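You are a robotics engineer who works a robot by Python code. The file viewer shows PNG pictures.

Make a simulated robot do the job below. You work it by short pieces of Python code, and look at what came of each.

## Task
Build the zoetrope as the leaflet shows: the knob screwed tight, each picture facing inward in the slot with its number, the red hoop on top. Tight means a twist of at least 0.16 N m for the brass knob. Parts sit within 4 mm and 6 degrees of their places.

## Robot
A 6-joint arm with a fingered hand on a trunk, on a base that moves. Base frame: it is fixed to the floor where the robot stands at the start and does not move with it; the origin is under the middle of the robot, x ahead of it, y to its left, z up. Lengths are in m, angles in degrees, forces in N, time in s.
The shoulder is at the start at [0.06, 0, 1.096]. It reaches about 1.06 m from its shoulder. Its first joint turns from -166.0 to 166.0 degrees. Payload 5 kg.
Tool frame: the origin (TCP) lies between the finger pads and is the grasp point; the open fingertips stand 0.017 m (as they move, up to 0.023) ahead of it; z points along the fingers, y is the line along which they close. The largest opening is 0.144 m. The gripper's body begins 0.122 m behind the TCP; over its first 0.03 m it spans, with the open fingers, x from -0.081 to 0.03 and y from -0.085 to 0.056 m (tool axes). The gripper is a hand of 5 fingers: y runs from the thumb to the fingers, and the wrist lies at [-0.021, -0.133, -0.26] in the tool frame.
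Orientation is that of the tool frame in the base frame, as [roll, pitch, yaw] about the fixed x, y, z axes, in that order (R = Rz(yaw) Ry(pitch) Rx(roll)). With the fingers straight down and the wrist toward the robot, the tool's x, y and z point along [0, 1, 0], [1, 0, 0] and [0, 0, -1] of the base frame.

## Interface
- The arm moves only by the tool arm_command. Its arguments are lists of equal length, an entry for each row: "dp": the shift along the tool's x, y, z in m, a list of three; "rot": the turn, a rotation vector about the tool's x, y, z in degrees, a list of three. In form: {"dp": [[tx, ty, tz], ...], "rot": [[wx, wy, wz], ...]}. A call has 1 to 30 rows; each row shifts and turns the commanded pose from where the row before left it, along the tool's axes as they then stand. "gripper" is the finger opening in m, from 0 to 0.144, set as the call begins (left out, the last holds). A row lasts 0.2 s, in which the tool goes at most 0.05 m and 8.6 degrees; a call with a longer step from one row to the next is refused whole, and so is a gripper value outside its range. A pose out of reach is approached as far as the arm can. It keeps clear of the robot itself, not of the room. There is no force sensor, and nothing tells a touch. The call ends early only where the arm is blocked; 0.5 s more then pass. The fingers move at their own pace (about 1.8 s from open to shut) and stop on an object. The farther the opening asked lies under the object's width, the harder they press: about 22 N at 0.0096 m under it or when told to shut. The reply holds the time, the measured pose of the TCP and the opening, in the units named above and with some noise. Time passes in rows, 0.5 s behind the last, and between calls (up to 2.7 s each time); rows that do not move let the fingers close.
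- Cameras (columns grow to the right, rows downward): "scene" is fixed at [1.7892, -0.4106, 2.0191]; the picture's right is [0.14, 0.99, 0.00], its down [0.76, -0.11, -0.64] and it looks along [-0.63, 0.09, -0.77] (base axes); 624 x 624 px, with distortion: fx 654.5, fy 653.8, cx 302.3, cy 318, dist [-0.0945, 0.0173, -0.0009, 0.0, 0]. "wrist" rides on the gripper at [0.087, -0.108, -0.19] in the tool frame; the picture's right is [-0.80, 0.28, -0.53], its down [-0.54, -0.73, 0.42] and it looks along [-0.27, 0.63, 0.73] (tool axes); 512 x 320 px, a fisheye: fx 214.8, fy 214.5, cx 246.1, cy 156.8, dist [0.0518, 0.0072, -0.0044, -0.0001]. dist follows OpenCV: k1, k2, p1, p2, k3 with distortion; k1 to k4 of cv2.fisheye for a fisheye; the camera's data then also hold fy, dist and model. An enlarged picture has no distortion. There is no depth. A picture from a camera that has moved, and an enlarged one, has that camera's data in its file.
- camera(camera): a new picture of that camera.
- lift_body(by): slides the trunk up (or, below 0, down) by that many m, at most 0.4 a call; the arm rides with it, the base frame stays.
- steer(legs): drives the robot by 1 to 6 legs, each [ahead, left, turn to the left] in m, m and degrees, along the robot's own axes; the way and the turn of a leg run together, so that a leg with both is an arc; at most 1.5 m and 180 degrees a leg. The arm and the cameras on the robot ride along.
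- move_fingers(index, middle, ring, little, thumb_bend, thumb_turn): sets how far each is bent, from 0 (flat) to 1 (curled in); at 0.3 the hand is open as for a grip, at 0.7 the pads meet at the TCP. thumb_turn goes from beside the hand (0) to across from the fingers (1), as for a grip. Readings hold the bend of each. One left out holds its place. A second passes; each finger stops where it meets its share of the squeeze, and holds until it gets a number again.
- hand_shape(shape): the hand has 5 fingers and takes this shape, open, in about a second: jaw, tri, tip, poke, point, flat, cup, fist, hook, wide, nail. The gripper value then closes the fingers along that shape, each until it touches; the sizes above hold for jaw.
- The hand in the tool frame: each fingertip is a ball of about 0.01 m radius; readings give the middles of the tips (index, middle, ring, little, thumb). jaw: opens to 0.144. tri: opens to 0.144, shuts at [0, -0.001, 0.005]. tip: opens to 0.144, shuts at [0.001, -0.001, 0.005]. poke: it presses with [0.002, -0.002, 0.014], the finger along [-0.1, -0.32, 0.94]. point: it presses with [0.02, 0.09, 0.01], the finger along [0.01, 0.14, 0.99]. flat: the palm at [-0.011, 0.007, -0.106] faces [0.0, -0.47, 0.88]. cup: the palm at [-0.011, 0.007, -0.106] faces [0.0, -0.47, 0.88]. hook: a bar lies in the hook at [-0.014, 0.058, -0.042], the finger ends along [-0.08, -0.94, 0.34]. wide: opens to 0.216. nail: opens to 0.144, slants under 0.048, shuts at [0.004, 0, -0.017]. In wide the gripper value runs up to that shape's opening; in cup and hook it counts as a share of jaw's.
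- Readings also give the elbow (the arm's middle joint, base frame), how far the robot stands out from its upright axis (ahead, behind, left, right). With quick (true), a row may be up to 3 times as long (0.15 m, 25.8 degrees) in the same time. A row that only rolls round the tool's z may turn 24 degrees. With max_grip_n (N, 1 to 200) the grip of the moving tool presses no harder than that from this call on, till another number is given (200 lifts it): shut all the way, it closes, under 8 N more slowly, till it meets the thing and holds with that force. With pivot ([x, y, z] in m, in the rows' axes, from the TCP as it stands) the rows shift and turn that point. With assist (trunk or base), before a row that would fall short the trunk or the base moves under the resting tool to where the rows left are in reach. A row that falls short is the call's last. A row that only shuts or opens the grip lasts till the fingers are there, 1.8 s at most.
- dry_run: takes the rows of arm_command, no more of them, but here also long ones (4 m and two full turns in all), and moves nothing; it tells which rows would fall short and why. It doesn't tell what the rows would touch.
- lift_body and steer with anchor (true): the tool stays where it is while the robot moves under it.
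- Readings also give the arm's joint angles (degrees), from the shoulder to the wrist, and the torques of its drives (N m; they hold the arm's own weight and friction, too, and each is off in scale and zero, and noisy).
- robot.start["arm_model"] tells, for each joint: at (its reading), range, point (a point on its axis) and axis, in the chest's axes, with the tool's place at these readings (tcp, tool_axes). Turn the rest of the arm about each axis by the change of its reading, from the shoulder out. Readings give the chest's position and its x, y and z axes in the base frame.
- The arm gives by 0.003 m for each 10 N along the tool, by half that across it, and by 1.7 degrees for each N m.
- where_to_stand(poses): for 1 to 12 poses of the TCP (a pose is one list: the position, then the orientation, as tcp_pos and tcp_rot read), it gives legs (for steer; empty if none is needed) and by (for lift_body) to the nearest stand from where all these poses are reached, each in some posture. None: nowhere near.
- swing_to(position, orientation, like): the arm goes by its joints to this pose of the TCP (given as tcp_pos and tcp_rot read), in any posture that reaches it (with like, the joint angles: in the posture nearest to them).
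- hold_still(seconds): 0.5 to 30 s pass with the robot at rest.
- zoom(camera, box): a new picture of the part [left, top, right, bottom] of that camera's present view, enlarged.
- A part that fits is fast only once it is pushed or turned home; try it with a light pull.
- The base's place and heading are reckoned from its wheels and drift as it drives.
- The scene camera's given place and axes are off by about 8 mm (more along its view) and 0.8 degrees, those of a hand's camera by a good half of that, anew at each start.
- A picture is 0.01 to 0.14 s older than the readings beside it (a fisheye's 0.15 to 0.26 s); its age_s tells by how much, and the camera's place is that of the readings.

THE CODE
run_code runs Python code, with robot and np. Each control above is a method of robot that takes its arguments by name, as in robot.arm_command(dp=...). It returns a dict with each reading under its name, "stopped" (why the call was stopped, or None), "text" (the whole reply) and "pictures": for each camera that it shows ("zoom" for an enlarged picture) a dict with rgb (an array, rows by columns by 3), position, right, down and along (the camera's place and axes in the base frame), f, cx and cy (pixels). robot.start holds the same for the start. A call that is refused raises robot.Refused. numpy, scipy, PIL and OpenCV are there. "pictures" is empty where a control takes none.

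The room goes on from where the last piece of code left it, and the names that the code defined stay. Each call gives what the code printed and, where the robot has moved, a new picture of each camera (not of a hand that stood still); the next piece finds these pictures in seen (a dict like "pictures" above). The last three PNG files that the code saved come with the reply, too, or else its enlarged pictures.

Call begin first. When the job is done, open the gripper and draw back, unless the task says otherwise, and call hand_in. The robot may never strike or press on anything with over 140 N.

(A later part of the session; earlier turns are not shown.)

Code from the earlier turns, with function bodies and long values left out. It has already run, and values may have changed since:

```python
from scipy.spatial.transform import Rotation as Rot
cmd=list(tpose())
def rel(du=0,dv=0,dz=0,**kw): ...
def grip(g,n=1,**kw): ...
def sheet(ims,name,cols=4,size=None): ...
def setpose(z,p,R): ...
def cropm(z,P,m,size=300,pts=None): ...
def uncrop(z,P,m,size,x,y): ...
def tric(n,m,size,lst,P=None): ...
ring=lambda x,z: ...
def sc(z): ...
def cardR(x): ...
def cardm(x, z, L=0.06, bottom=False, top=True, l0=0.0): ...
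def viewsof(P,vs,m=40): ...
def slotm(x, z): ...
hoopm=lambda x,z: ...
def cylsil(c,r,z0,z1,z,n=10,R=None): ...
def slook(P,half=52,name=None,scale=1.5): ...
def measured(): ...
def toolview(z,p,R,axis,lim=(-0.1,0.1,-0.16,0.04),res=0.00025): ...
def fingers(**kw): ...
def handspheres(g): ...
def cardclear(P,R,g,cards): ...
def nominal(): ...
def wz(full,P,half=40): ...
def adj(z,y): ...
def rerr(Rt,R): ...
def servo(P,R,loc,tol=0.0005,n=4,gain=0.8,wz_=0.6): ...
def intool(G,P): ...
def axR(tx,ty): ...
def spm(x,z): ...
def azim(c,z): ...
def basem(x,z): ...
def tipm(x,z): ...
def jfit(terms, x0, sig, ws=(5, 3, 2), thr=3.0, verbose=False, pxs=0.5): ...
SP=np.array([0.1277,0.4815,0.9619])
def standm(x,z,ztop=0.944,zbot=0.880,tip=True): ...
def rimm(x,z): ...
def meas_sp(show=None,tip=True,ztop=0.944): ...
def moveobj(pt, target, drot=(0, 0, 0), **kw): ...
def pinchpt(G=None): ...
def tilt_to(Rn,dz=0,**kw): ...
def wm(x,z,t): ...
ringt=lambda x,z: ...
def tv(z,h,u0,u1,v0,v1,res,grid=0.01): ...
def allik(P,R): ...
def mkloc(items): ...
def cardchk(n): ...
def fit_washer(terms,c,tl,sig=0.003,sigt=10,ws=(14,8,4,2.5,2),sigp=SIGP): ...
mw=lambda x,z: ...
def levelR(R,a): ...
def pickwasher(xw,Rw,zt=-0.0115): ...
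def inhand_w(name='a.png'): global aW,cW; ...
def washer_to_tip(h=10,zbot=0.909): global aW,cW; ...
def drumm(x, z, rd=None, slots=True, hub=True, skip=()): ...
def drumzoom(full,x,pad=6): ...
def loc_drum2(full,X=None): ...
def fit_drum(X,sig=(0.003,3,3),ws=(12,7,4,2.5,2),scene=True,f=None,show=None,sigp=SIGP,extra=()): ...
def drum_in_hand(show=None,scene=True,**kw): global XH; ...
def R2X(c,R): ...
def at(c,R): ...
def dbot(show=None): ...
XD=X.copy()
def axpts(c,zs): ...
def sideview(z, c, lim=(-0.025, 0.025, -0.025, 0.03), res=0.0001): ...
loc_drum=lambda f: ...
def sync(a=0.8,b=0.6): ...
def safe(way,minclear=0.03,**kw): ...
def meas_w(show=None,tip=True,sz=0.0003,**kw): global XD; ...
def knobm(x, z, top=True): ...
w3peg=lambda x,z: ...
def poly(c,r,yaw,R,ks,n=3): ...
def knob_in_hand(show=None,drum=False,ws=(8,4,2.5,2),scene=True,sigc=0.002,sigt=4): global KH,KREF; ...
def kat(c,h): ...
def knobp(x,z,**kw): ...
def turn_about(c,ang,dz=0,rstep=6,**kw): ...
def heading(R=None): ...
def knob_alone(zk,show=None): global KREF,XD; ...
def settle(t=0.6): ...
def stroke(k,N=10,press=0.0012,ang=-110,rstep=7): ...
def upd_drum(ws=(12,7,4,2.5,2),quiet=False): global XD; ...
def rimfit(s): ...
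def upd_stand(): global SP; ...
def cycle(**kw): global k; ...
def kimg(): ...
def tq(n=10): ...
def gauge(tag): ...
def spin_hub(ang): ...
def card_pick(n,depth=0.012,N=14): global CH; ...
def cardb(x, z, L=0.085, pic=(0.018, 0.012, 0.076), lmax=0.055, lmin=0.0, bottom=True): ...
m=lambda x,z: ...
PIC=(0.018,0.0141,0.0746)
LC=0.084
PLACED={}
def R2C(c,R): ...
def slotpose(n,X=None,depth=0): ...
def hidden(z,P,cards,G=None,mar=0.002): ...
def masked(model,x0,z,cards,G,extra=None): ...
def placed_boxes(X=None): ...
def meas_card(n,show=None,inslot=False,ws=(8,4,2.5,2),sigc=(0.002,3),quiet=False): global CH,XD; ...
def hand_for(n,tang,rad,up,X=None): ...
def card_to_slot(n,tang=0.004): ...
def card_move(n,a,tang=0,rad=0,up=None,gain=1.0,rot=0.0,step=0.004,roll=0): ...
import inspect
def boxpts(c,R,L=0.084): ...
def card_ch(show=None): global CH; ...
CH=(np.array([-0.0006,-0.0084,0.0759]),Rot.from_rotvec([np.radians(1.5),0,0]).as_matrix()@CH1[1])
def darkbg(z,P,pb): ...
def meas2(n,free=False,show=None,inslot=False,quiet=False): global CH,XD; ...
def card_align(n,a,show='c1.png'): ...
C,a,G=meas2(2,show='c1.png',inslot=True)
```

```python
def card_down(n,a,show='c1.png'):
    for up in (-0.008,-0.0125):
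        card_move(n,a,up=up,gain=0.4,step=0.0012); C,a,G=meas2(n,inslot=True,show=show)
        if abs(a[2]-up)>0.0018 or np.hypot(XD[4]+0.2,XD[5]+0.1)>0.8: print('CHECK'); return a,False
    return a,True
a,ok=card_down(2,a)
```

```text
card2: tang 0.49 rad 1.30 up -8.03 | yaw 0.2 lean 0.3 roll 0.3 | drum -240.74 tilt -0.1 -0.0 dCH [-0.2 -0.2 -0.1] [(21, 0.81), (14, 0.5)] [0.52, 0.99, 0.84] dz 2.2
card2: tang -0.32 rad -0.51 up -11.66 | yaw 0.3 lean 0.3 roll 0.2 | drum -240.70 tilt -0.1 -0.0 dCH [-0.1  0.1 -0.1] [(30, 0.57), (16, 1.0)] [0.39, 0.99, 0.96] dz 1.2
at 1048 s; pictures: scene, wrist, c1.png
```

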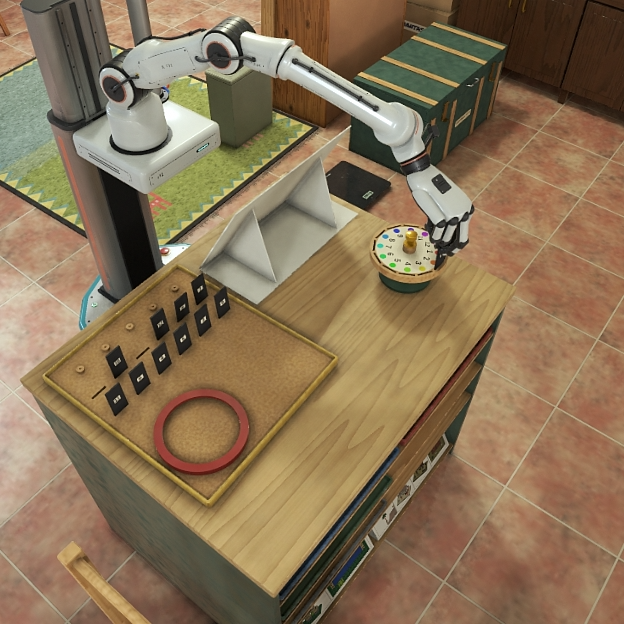

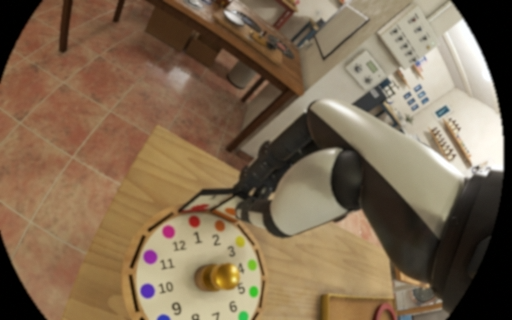

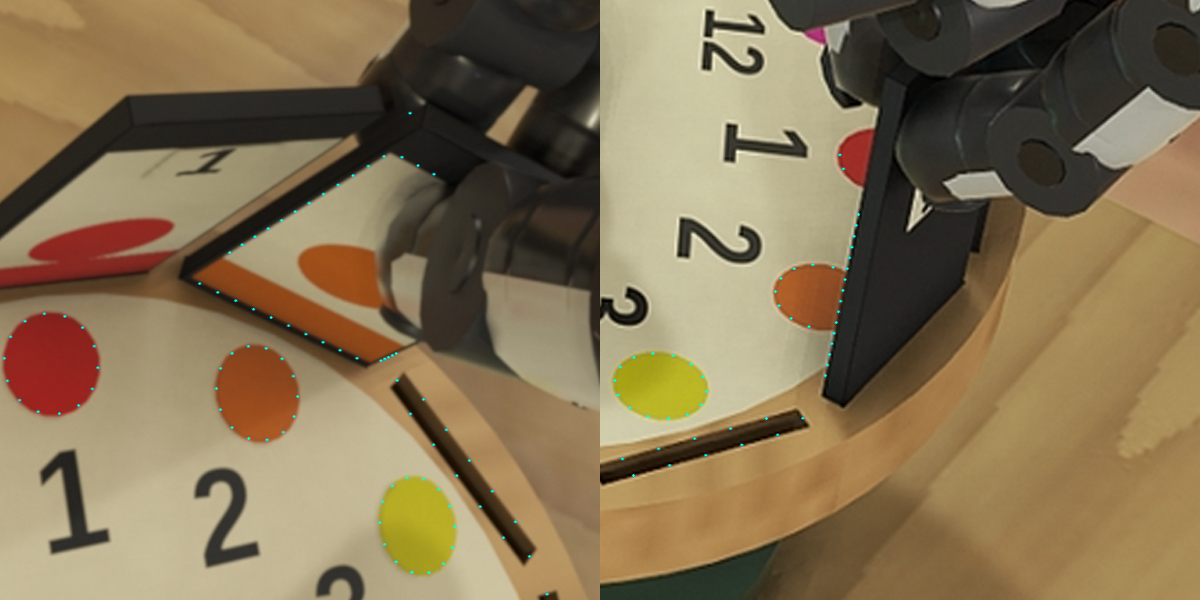

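```python
def card_finish(n,a,turn=True,show='c1.png',tgt=91):
    global XD
    if turn:
        G=meas2(n,inslot=True,quiet=True)[2]
        ang=(tgt-(XD[3]-30*n)+180)%360-180; c=XD[:3]+(cmd[0]-G[0])*0.7
        turn_about(c,ang,rstep=3,quiet=True); XD=XD.copy(); XD[3]+=ang
    C,a,G=meas2(n,inslot=True)
    card_move(n,a,up=-0.0145,gain=0.4,step=0.001); C,a,G=meas2(n,inslot=True)
    grip(0.026,4); settle(0.5)
    rel(dz=0.04,step=0.008,quiet=True); PLACED[n]=True
    G=upd_drum()
    f=nominal(); P=slotpose(n)[0]+[0,0,0.035]; z=wz(f,P,50); s=slook(P,52); z=setpose(z,*G)
    pts=np.concatenate([boxpts(*slotpose(m,None,0.013))[4:8] for m in PLACED])
    sheet([cropm(v,P,0.065,600,pts) for v in (z,s)],show,2)
card_finish(2,a)
```

```text
card2: tang -2.46 rad 0.08 up -11.23 | yaw 1.7 lean 0.3 roll 0.5 | drum -210.44 tilt -0.2 -0.1 dCH [-0.   0.2 -0.2] [(19, 0.79), (13, 1.0)] [0.51, 0.98, 0.87] dz 0.8
card2: tang -1.17 rad -0.27 up -13.85 | yaw 1.1 lean 1.4 roll 0.6 | drum -209.73 tilt -0.9 -0.9 dCH [-0.1 -0.1 -0. ] [(13, 0.62), (11, 1.0)] [0.51, 0.99, 0.92] dz 1.1
gap 0.0255 tips [0.0124, 0.023, 0.0063] [-0.0119, 0.0237, 0.0064] [0.0004, -0.0239, 0.0044] err [ 1.   1.5 -0.7]
drum [  1.55   0.3  -33.61] [-209.12   -0.17   -0.2 ] [(262, 0.97), (304, 0.85)]
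at 1057 s; pictures: scene, wrist, c1.png
```

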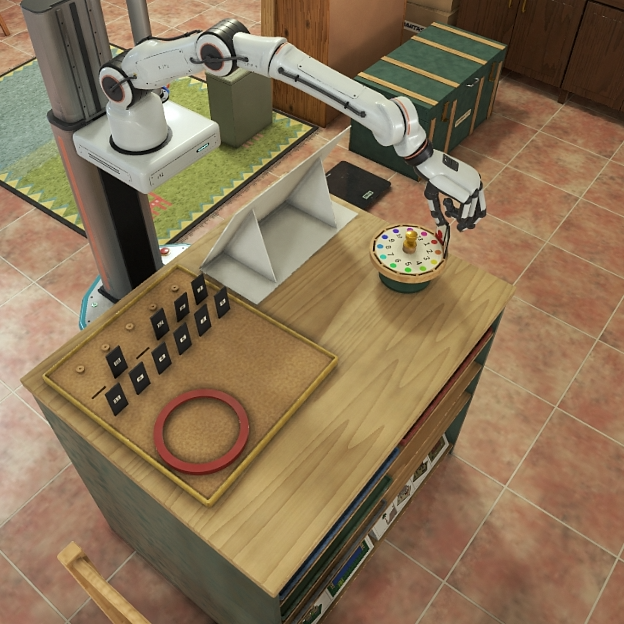

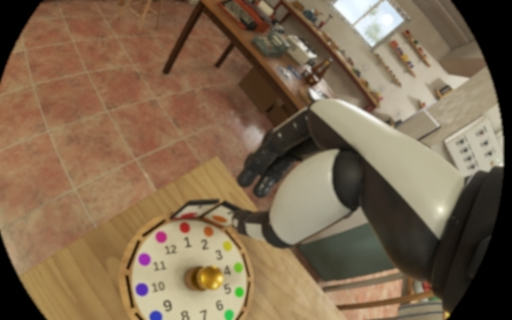

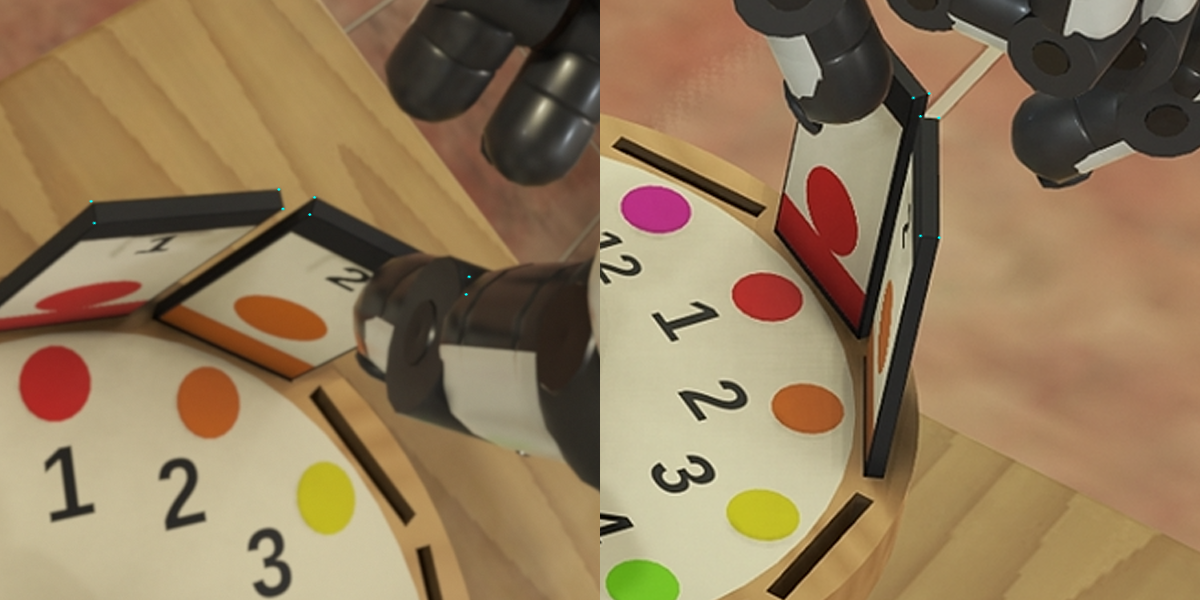

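```python
ZD=0.9272
SCP=slook(XD[:3],52)['position']
def pinz():
    global XD
    XD=XD.copy(); d=XD[:3]-SCP; XD[:3]+=d*(ZD-XD[2])/d[2]
pinz(); print(XD, SP)
_m2=meas2
def meas2(*a,**k): pinz(); return _m2(*a,**k)
card_pick(3); card_ch('c1.png')
k,s=knob_alone(SP[2]-0.012,'k.png')
```

```text
[   0.1287    0.4821    0.9272 -209.1225   -0.169    -0.1965] [0.1281 0.4823 0.9619]
  servo e [-0.58 -0.38  0.02] [-0.17 -0.01 -0.09]
  servo e [ 1.02 -0.28  0.11] [-0.24  0.04 -0.03]
  servo e [-0.15 -0.88 -0.21] [-0.14 -0.02 -0.08]
  servo e [ 0.23  0.4  -0.18] [-0.15 -0.03 -0.11]
gap 0.0001 tips [0.0129, 0.0081, 0.0056] [-0.0116, 0.0096, 0.0052] [-0.0001, -0.0124, 0.0038] err [-1.7  1.4  0.2]
gap 0.0001 [[0.0118, 0.0076, 0.0054], [-0.0129, 0.0087, 0.0064], [-0.0354, -0.0062, -0.0927], [-0.0515, -0.0078, -0.0996], [-0.0001, -0.0124, 0.0038]] err (array([ 0.0007, -0.    ,  0.0013]), array([-0.2039,  0.0917, -0.0998]))
CH [ 0.  -5.7 76.2] [ 5.3 -0.6  0.1] [(62, 0.98), (37, 1.0)]
knob z -12.26 dv 0.13 yaw 9.3 [(75, 0.75)]
at 1077 s; pictures: scene, wrist, c1.png, k.png
```

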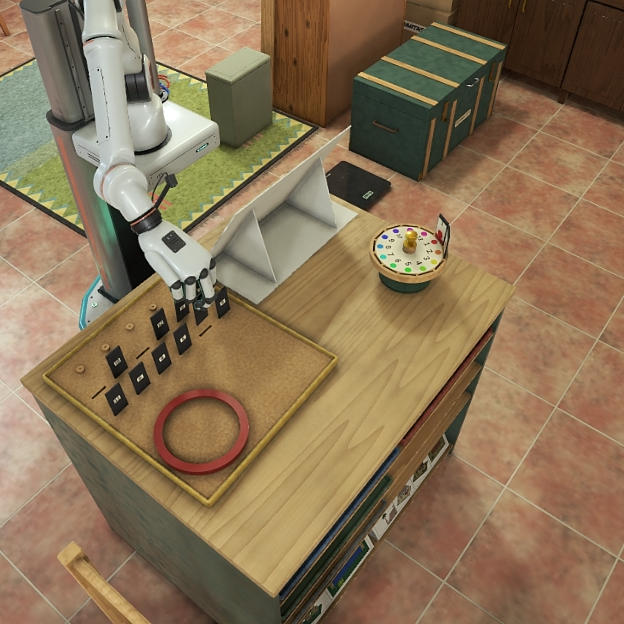

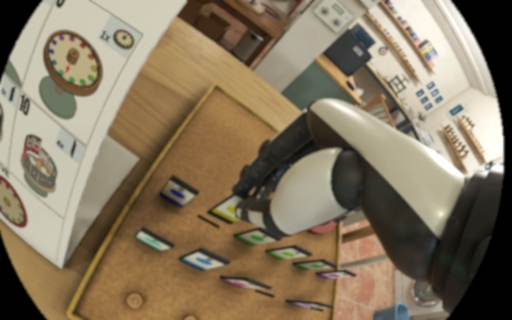

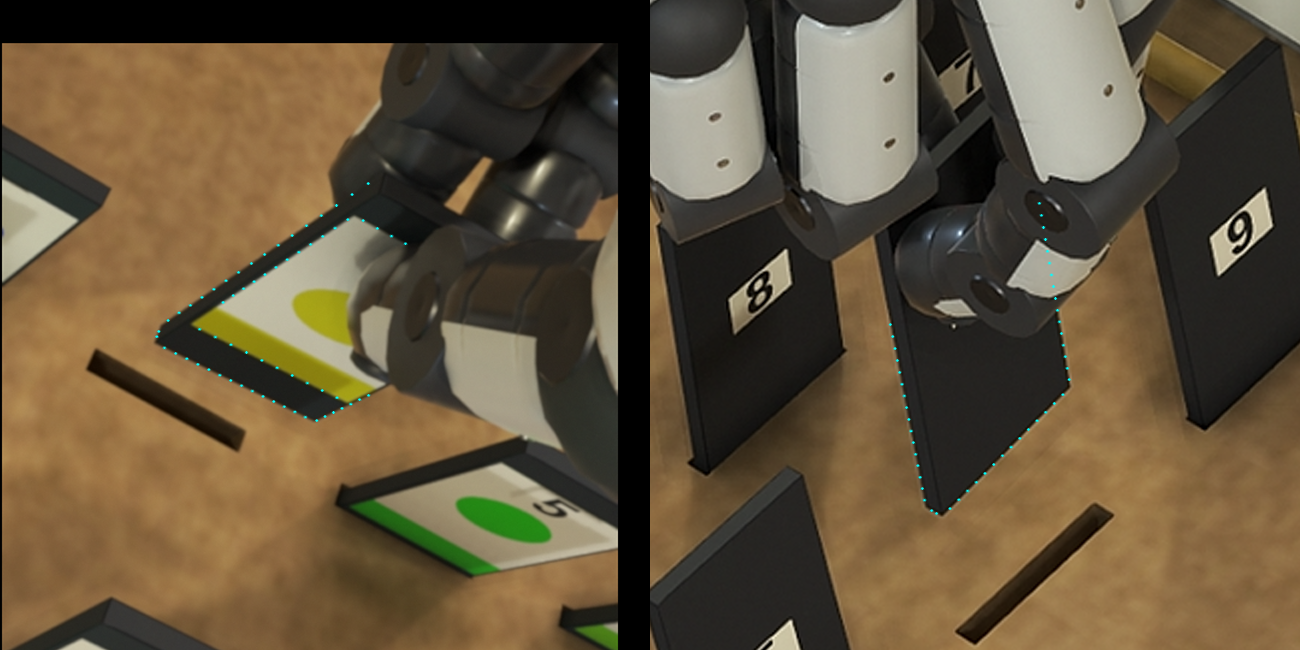

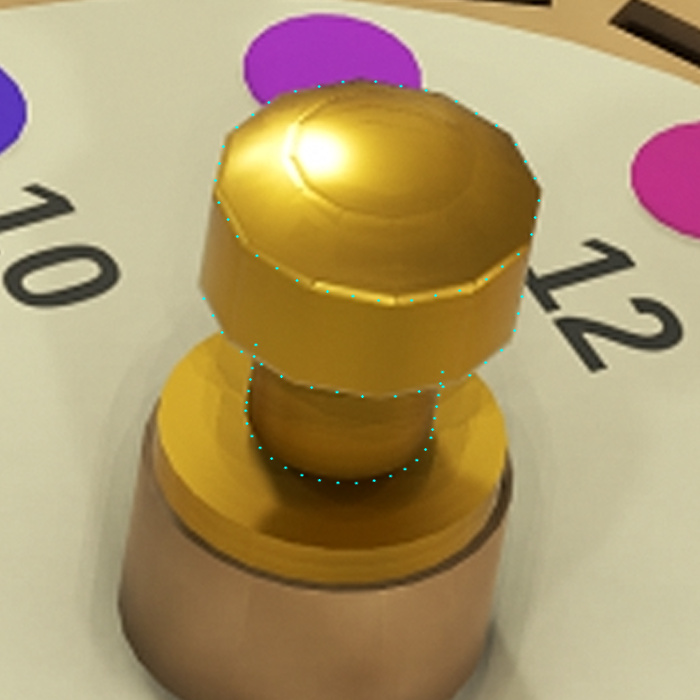

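```python
card_to_slot(3)
C,a,G=meas2(3,free=True); C,a,G=meas2(3,free=True)
a=card_align(3,a)
```

```text
card3: tang 4.19 rad -3.03 up 28.93 | yaw 1.1 lean -1.8 roll 1.0 | drum -209.12 tilt -0.2 -0.1 dCH [ 1.5 -2.4 -1. ] [(63, 1.0), (27, 1.0)] [0.58, 1.0, 0.97] dz 1.2
card3: tang 4.16 rad -3.05 up 29.03 | yaw 1.1 lean -1.8 roll 1.0 | drum -209.12 tilt -0.2 -0.1 dCH [-0.  -0.  -0.1] [(63, 1.0), (27, 1.0)] [0.62, 1.0, 0.94] dz 1.1
card3: tang 0.82 rad -1.17 up 15.51 | yaw -0.9 lean 0.0 roll -0.7 | drum -209.13 tilt -0.2 -0.1 dCH [-0.8  0.2  0.1] [(53, 1.0), (27, 1.0)] [0.6, 1.0, 0.89] dz 1.6
card3: tang 0.01 rad -0.47 up 11.57 | yaw -0.4 lean 0.1 roll -0.0 | drum -209.07 tilt -0.2 -0.2 dCH [ 0. -0. -0.] [(38, 1.0), (18, 1.0)] [0.44, 0.99, 0.9] dz 0.2
card3: tang -0.58 rad 1.06 up 5.10 | yaw -0.5 lean 0.1 roll 0.0 | drum -209.09 tilt -0.2 -0.2 dCH [-0. -0.  0.] [(35, 1.0), (15, 1.0)] [0.48, 1.0, 0.88] dz 1.1
card3: tang 0.57 rad -0.16 up 3.77 | yaw 0.1 lean 0.0 roll -0.1 | drum -209.11 tilt -0.2 -0.2 dCH [-0. -0.  0.] [(34, 1.0), (16, 1.0)] [0.47, 0.99, 0.87] dz 0.8
card3: tang 0.63 rad -0.31 up 3.92 | yaw -0.1 lean 0.0 roll -0.1 | drum -209.16 tilt -0.1 -0.2 dCH [-0.1 -0.1 -0.1] [(34, 0.76), (16, 1.0)] [0.5, 0.99, 0.79] dz 0.5
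card3: tang -0.35 rad -0.52 up 2.26 | yaw 0.1 lean 0.2 roll -0.1 | drum -209.13 tilt -0.2 -0.2 dCH [-0.2 -0.1 -0. ] [(28, 0.75), (15, 0.93)] [0.49, 0.99, 0.83] dz 0.8
card3: tang -0.36 rad 0.21 up 2.71 | yaw 0.1 lean 0.2 roll -0.1 | drum -209.13 tilt -0.2 -0.2 dCH [-0.1 -0.1 -0. ] [(29, 0.72), (15, 1.0)] [0.51, 1.0, 0.84] dz 1.5
at 1096 s; pictures: scene, wrist, c1.png
```

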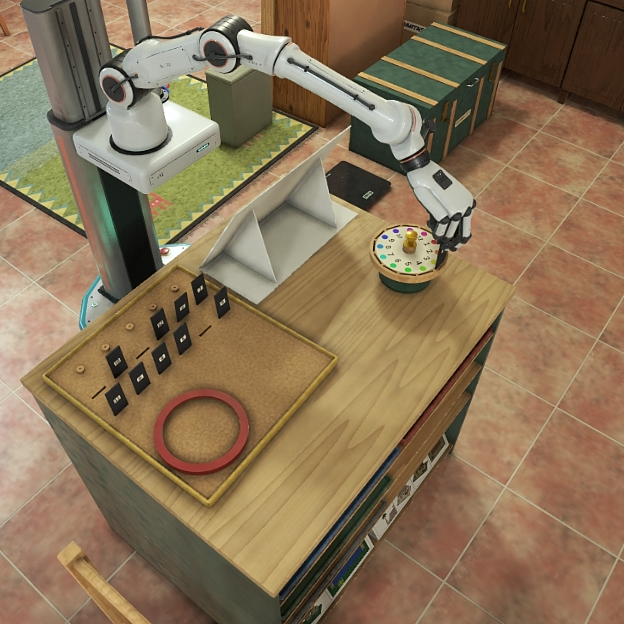

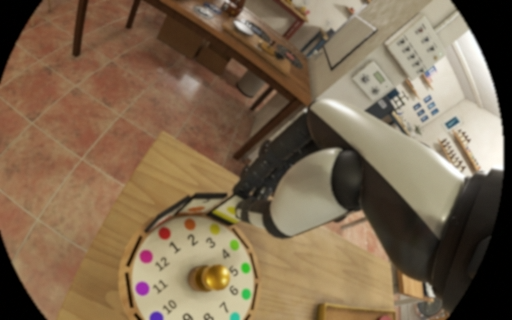

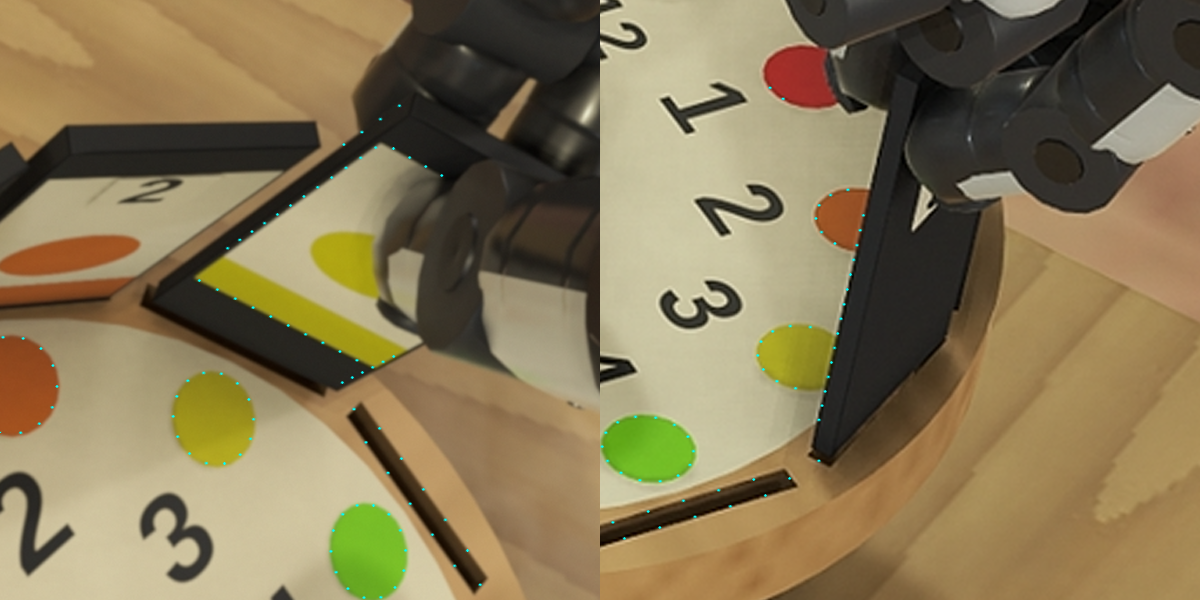

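```python
src=inspect.getsource(_m2).replace("sc=[0.0015]*3+[2]*3 if free else [0.0001]*3+[0.1]*3","sc=[0.0015]*3+[2]*3 if free else ([0.0003]*3+[0.3]*3)").replace("if free: CH=","if free or not inslot: CH=").replace("def meas2(","def _m2(").replace("else (2.5,2),thr=4","else (3,2),thr=4")
import linecache
def defsrc(src,name):
    fn='<%s>'%name; linecache.cache[fn]=(len(src),None,src.splitlines(True),fn); exec(compile(src,fn,'exec'),globals())
defsrc(src,'m2')
for i in range(2): C,a,G=meas2(3)
def card_in(n,a):
    card_move(n,a,up=-0.003,gain=0.6,step=0.001); C,a,G=meas2(n,show='c1.png',inslot=True)
    ok=abs(a[2]+0.003)<0.0013 and np.hypot(XD[4]+0.2,XD[5]+0.1)<0.5
    return a,ok
if abs(a[0])<0.0007 and abs(a[1])<0.0007: a,ok=card_in(3,a); print(ok)
```

```text
card3: tang -0.01 rad 0.21 up 2.97 | yaw 0.2 lean 0.2 roll -0.5 | drum -209.11 tilt -0.2 -0.2 dCH [-0.5 -0.1 -0.2] [(31, 0.84), (15, 1.0)] [0.54, 1.0, 0.84] dz 1.5
card3: tang 0.73 rad 0.21 up 2.95 | yaw 0.0 lean 0.2 roll -1.2 | drum -209.06 tilt -0.2 -0.2 dCH [-0.7  0.  -0. ] [(34, 0.91), (15, 1.0)] [0.51, 0.99, 0.9] dz 1.4
at 1097 s; pictures: scene, wrist, 2162_zoom.png, 2163_zoom.png, 2164_zoom.png
```

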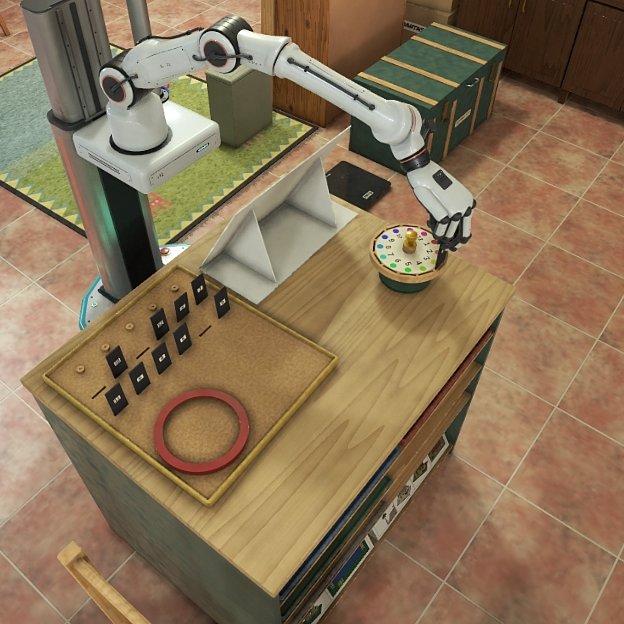

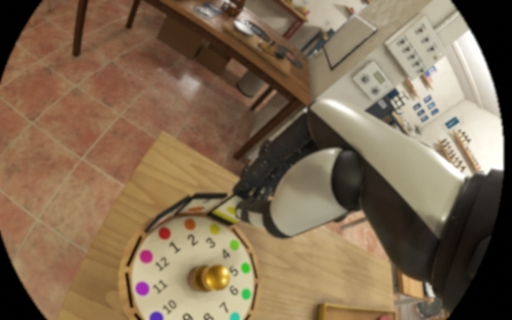

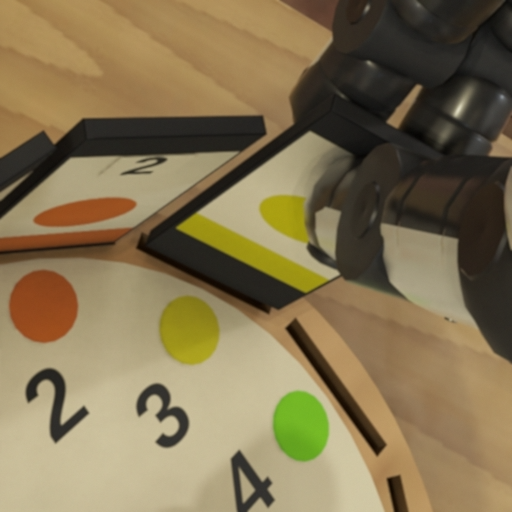

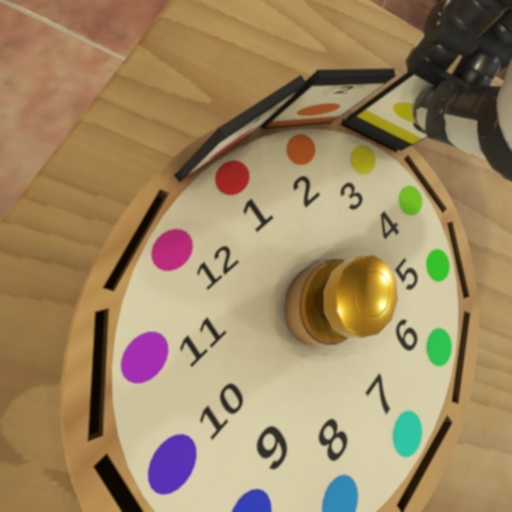

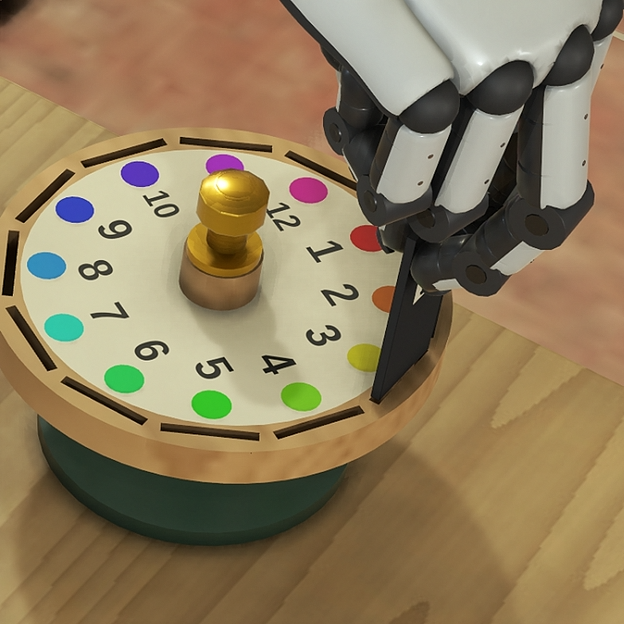

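```python
def card_fine(n,tol=0.0004):
    C,a,G=meas2(n,show='c1.png')
    for i in range(6):
        if abs(a[0])<tol and abs(a[1])<tol: break
        card_move(n,a,up=0.0025 if i%2 else 0.0035,gain=0.75,step=0.002); C,a,G=meas2(n,show='c1.png')
    return a
meas2(3); a=card_fine(3)
if abs(a[0])<0.0007 and abs(a[1])<0.0007: a,ok=card_in(3,a); print(ok)
```

```text
card3: tang 0.94 rad 0.31 up 2.83 | yaw -0.1 lean 0.2 roll -1.3 | drum -209.07 tilt -0.2 -0.2 dCH [-0.2  0.1  0.1] [(35, 1.0), (15, 1.0)] [0.53, 0.99, 0.9] dz 1.4
card3: tang 0.99 rad 0.36 up 2.74 | yaw -0.1 lean 0.2 roll -1.3 | drum -209.07 tilt -0.2 -0.2 dCH [-0.1  0.   0.1] [(35, 1.0), (15, 1.0)] [0.52, 0.99, 0.88] dz 1.4
card3: tang 1.48 rad 0.11 up 3.30 | yaw -0.2 lean 0.2 roll -1.4 | drum -209.08 tilt -0.2 -0.2 dCH [-0.1  0.   0.2] [(35, 1.0), (16, 1.0)] [0.53, 0.99, 0.89] dz 1.6
card3: tang 0.63 rad 0.29 up 2.49 | yaw -0.1 lean 0.1 roll -1.3 | drum -208.99 tilt -0.3 -0.2 dCH [-0.2  0.2  0.5] [(33, 0.94), (16, 1.0)] [0.45, 0.99, 0.88] dz 0.9
card3: tang -0.65 rad 0.54 up 3.23 | yaw -0.3 lean 0.2 roll -1.3 | drum -209.11 tilt -0.2 -0.2 dCH [ 0.  -0.1 -0.2] [(33, 1.0), (15, 1.0)] [0.5, 0.99, 0.84] dz 1.5
card3: tang -0.26 rad 0.16 up 2.95 | yaw -0.3 lean 0.2 roll -1.3 | drum -209.11 tilt -0.2 -0.2 dCH [ 0. -0. -0.] [(33, 1.0), (15, 1.0)] [0.48, 0.99, 0.86] dz 1.0
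card3: tang 0.08 rad 0.07 up -3.61 | yaw -0.8 lean 0.5 roll -1.5 | drum -208.61 tilt -0.2 -0.1 dCH [-0.1  0.4 -0.1] [(32, 1.0), (16, 1.0)] [0.46, 1.0, 0.88] dz 1.6
True
at 1104 s; pictures: scene, wrist, c1.png
```

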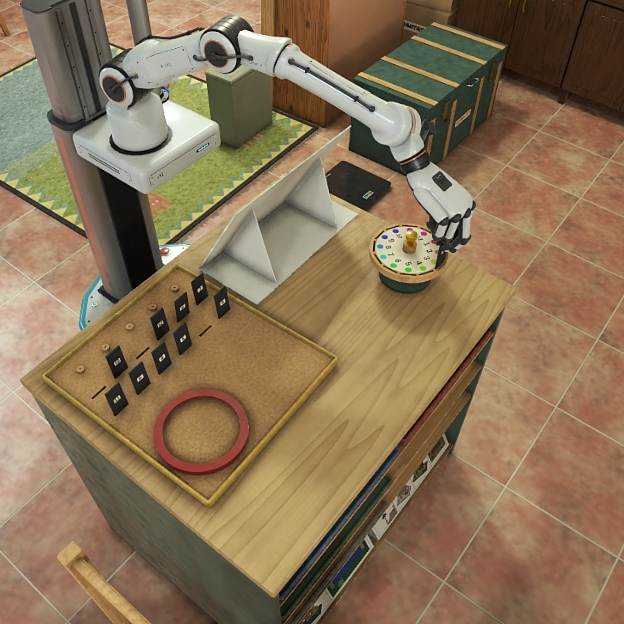

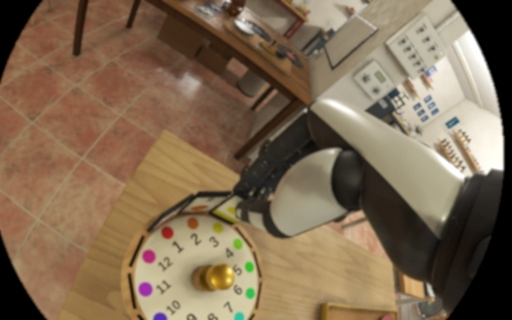

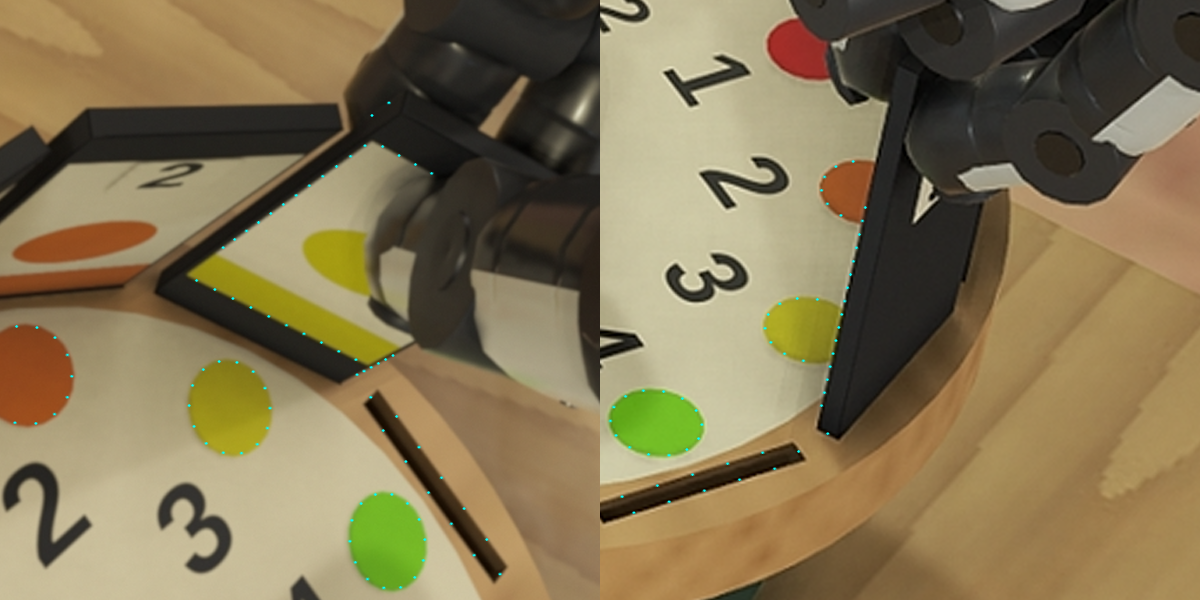

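```python
def card_down(n,a,show='c1.png'):
    for up in (-0.008,-0.0125):
        card_move(n,a,up=up,gain=0.4,step=0.0012,rot=0.6 if up>-0.01 else 0); C,a,G=meas2(n,inslot=True,show=show)
        if abs(a[2]-up)>0.0018 or np.hypot(XD[4]+0.2,XD[5]+0.1)>0.8: print('CHECK'); return a,False
    return a,True
a,ok=card_down(3,a)
if ok: card_finish(3,a)
```

```text
card3: tang 0.58 rad -0.11 up -8.07 | yaw -0.1 lean -0.1 roll -0.6 | drum -209.10 tilt -0.2 -0.1 dCH [-0.1  0.2 -0. ] [(33, 1.0), (15, 1.0)] [0.37, 0.99, 0.93] dz 1.4
card3: tang 0.23 rad 0.10 up -12.51 | yaw -0.5 lean -0.3 roll -1.0 | drum -208.65 tilt -0.1 -0.2 dCH [-0.5 -0.1 -0.1] [(23, 1.0), (15, 1.0)] [0.53, 0.99, 0.87] dz 1.3
card3: tang -0.59 rad 0.56 up -11.23 | yaw 0.2 lean -0.1 roll -0.5 | drum -179.35 tilt -0.2 -0.2 dCH [-0.4  0.1 -0.3] [(27, 0.63), (13, 1.0)] [0.53, 0.98, 0.89] dz 0.2
card3: tang 0.64 rad 0.30 up -14.30 | yaw -0.6 lean 0.6 roll -0.1 | drum -178.87 tilt -1.2 -1.0 dCH [-0.2  0.4  0.1] [(13, 0.92), (10, 1.0)] [0.45, 0.99, 0.86] dz 1.4
gap 0.0273 tips [0.0133, 0.0227, 0.0046] [-0.0129, 0.0224, 0.0049] [0.0005, -0.0236, 0.0039] err [-1.1 -1.4 -0.2]
drum [  1.11  -0.02 -33.95] [-178.78   -0.16   -0.19] [(262, 0.93), (299, 0.89)]
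at 1116 s; pictures: scene, wrist, c1.png
```

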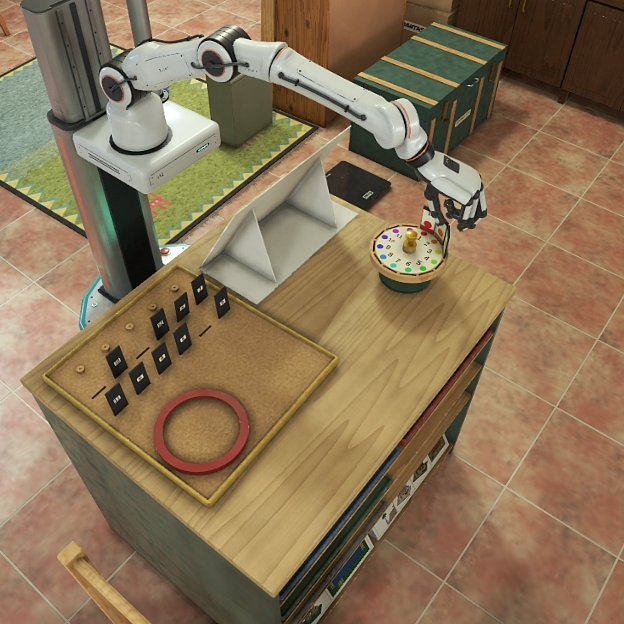

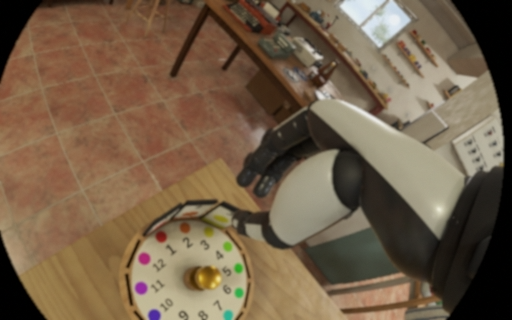

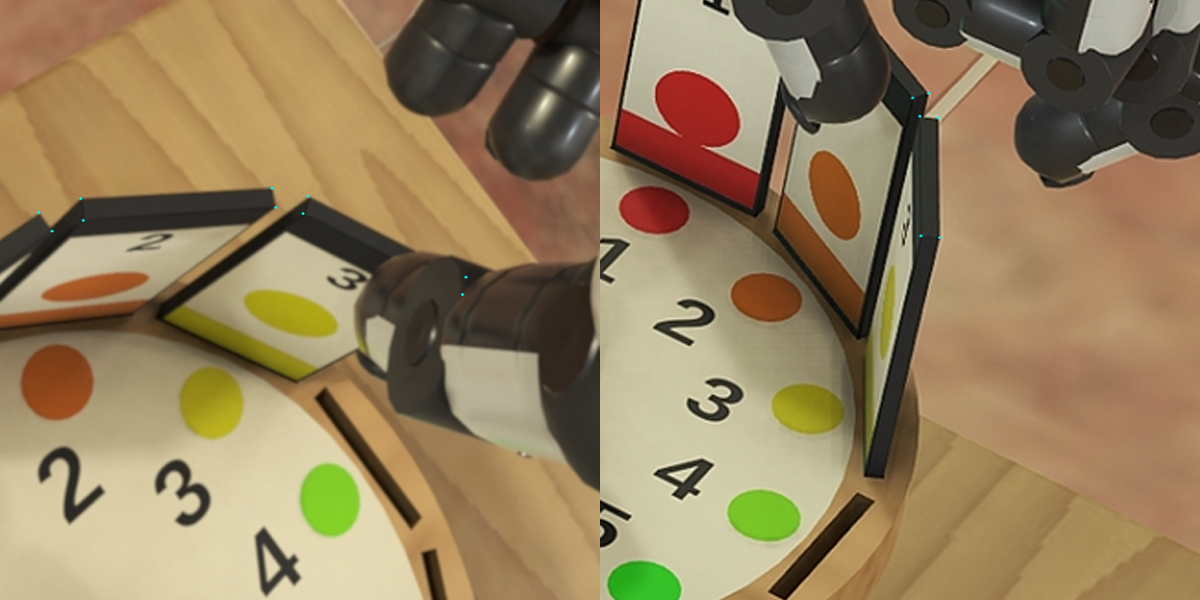

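```python
def card_align(n,a,show='c1.png'):
    card_move(n,a,up=0.016,rot=1,tang=0.0003); C,a,G=meas2(n,free=True)
    for up in (0.010,0.006,0.0035):
        card_move(n,a,up=up,gain=0.75,rot=0.5,step=0.002); C,a,G=meas2(n,quiet=True); C,a,G=meas2(n,show=show if up<0.004 else None)
    for i in range(8):
        if abs(a[0])<0.0004 and abs(a[1])<0.0004: break
        card_move(n,a,up=0.0025 if i%2 else 0.0035,gain=0.75,step=0.002); C,a,G=meas2(n,quiet=True); C,a,G=meas2(n,show=show)
    return a
def card_A(n,tang=0.004):
    card_pick(n); card_ch()
    card_to_slot(n,tang)
    C,a,G=meas2(n,free=True); C,a,G=meas2(n,free=True,quiet=True)
    a=card_align(n,a); ok=False
    if abs(a[0])<0.0006 and abs(a[1])<0.0006: a,ok=card_in(n,a)
    print('entered',ok); return a,ok
a,ok=card_A(4)
```

```text
servo e [-1.1  -0.47  1.17] [-0.16  0.01  0.07]
  servo e [-0.53 -0.54  2.49] [-0.08  0.18  0.14]
  servo e [ 0.45 -0.16  0.68] [-0.17  0.12  0.18]
gap 0.0017 tips [0.0122, 0.0087, 0.0051] [-0.0118, 0.0101, 0.0051] [0.0001, -0.0107, 0.0035] err [-0.3 -0.1 -2.9]
gap 0.0017 [[0.0122, 0.0087, 0.0051], [-0.0118, 0.0101, 0.0051], [-0.036, -0.007, -0.093], [-0.0519, -0.0069, -0.0998], [0.0001, -0.0107, 0.0035]] err (array([-0.0005,  0.0002, -0.0033]), array([-0.1042,  0.0956,  0.1001]))
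CH [-0.3 -3.7 74.7] [2.8 0.4 0.2] [(62, 1.0), (37, 0.95)]
card4: tang 6.09 rad -2.34 up 29.88 | yaw -0.4 lean -0.6 roll -0.4 | drum -178.79 tilt -0.2 -0.1 dCH [-0.7 -0.4  0.2] [(62, 1.0), (26, 1.0)] [0.68, 1.0, 0.95] dz 0.4
card4: tang 0.25 rad 0.57 up 16.68 | yaw -0.4 lean 0.0 roll 0.1 | drum -178.81 tilt -0.2 -0.1 dCH [ 0.2  0.  -0.1] [(52, 1.0), (18, 1.0)] [0.56, 1.0, 0.93] dz -0.1
card4: tang -0.34 rad 0.36 up 10.45 | yaw 0.1 lean 0.0 roll 0.1 | drum -178.79 tilt -0.2 -0.2 dCH [-0.  0.  0.] [(35, 1.0), (17, 1.0)] [0.51, 1.0, 0.89] dz -0.3
card4: tang -0.11 rad -0.62 up 5.66 | yaw 0.1 lean -0.0 roll 0.1 | drum -178.76 tilt -0.2 -0.2 dCH [-0. -0.  0.] [(33, 1.0), (16, 1.0)] [0.5, 1.0, 0.9] dz 0.0
card4: tang -0.38 rad -0.39 up 2.72 | yaw 0.6 lean -0.3 roll 0.5 | drum -178.76 tilt -0.2 -0.2 dCH [-0.  -0.1 -0. ] [(32, 1.0), (15, 1.0)] [0.51, 1.0, 0.88] dz 0.6
card4: tang 0.34 rad 0.29 up -3.78 | yaw -0.4 lean -0.5 roll 0.5 | drum -177.81 tilt -0.2 -0.2 dCH [-0.1 -0.2  0.2] [(31, 1.0), (15, 1.0)] [0.55, 1.0, 0.89] dz 1.1
entered True
at 1154 s; pictures: scene, wrist, c1.png
```

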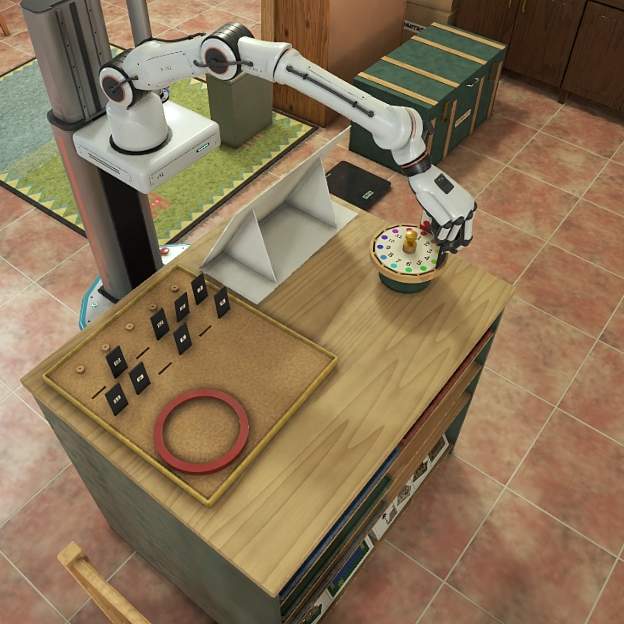

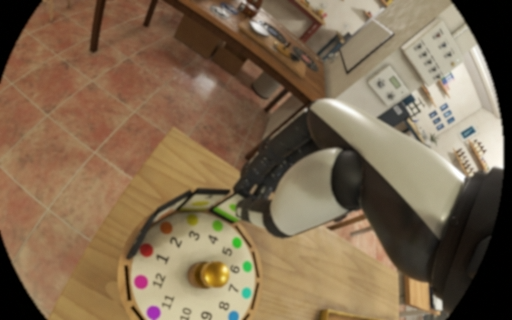

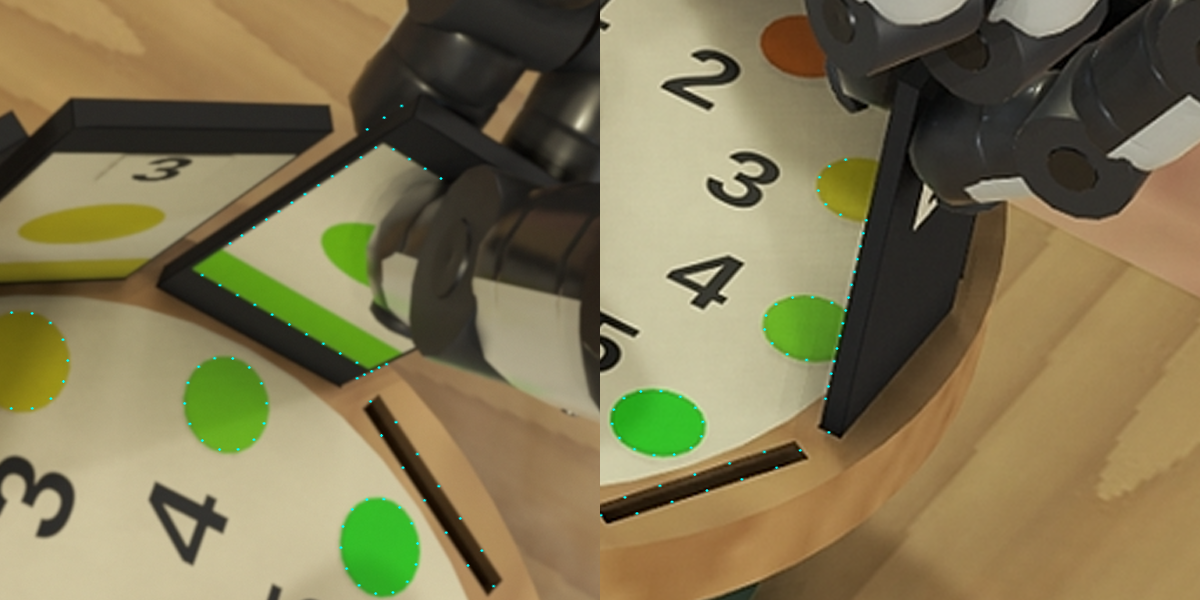

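```python
def card_B(n,a,turn=True):
    a,ok=card_down(n,a)
    if ok: card_finish(n,a,turn=turn,show='c2.png')
    return ok
ok=card_B(4,a)
```

```text
card4: tang 0.62 rad 0.38 up -7.58 | yaw -0.2 lean -0.4 roll 0.5 | drum -178.13 tilt -0.2 -0.2 dCH [ 0.4 -0.5  0.1] [(45, 1.0), (14, 1.0)] [0.56, 1.0, 0.88] dz 0.6
card4: tang 0.02 rad 0.23 up -12.02 | yaw -0.5 lean -0.1 roll 0.1 | drum -177.73 tilt -0.2 -0.2 dCH [-0.  -0.2  0. ] [(30, 1.0), (15, 1.0)] [0.47, 0.99, 0.88] dz 0.3
card4: tang -0.57 rad -0.39 up -12.38 | yaw 0.6 lean 0.0 roll -0.1 | drum -150.36 tilt -0.2 -0.2 dCH [-0.4 -0.3 -0.4] [(18, 0.83), (12, 1.0)] [0.53, 1.0, 0.91] dz 0.9
card4: tang -0.32 rad -0.04 up -12.95 | yaw 0.1 lean 1.5 roll 0.2 | drum -149.85 tilt -1.1 -1.1 dCH [-0.4 -0.5 -0.1] [(15, 1.0), (12, 1.0)] [0.49, 0.99, 0.89] dz 0.9
gap 0.0266 tips [0.0127, 0.0233, 0.0059] [-0.0125, 0.0234, 0.0055] [0.0002, -0.024, 0.0038] err [ 0.8  0.2 -1.6]
drum [  0.59  -0.28 -34.58] [-149.68   -0.16   -0.21] [(271, 0.92), (295, 0.85)]
at 1166 s; pictures: scene, wrist, c1.png, c2.png
```

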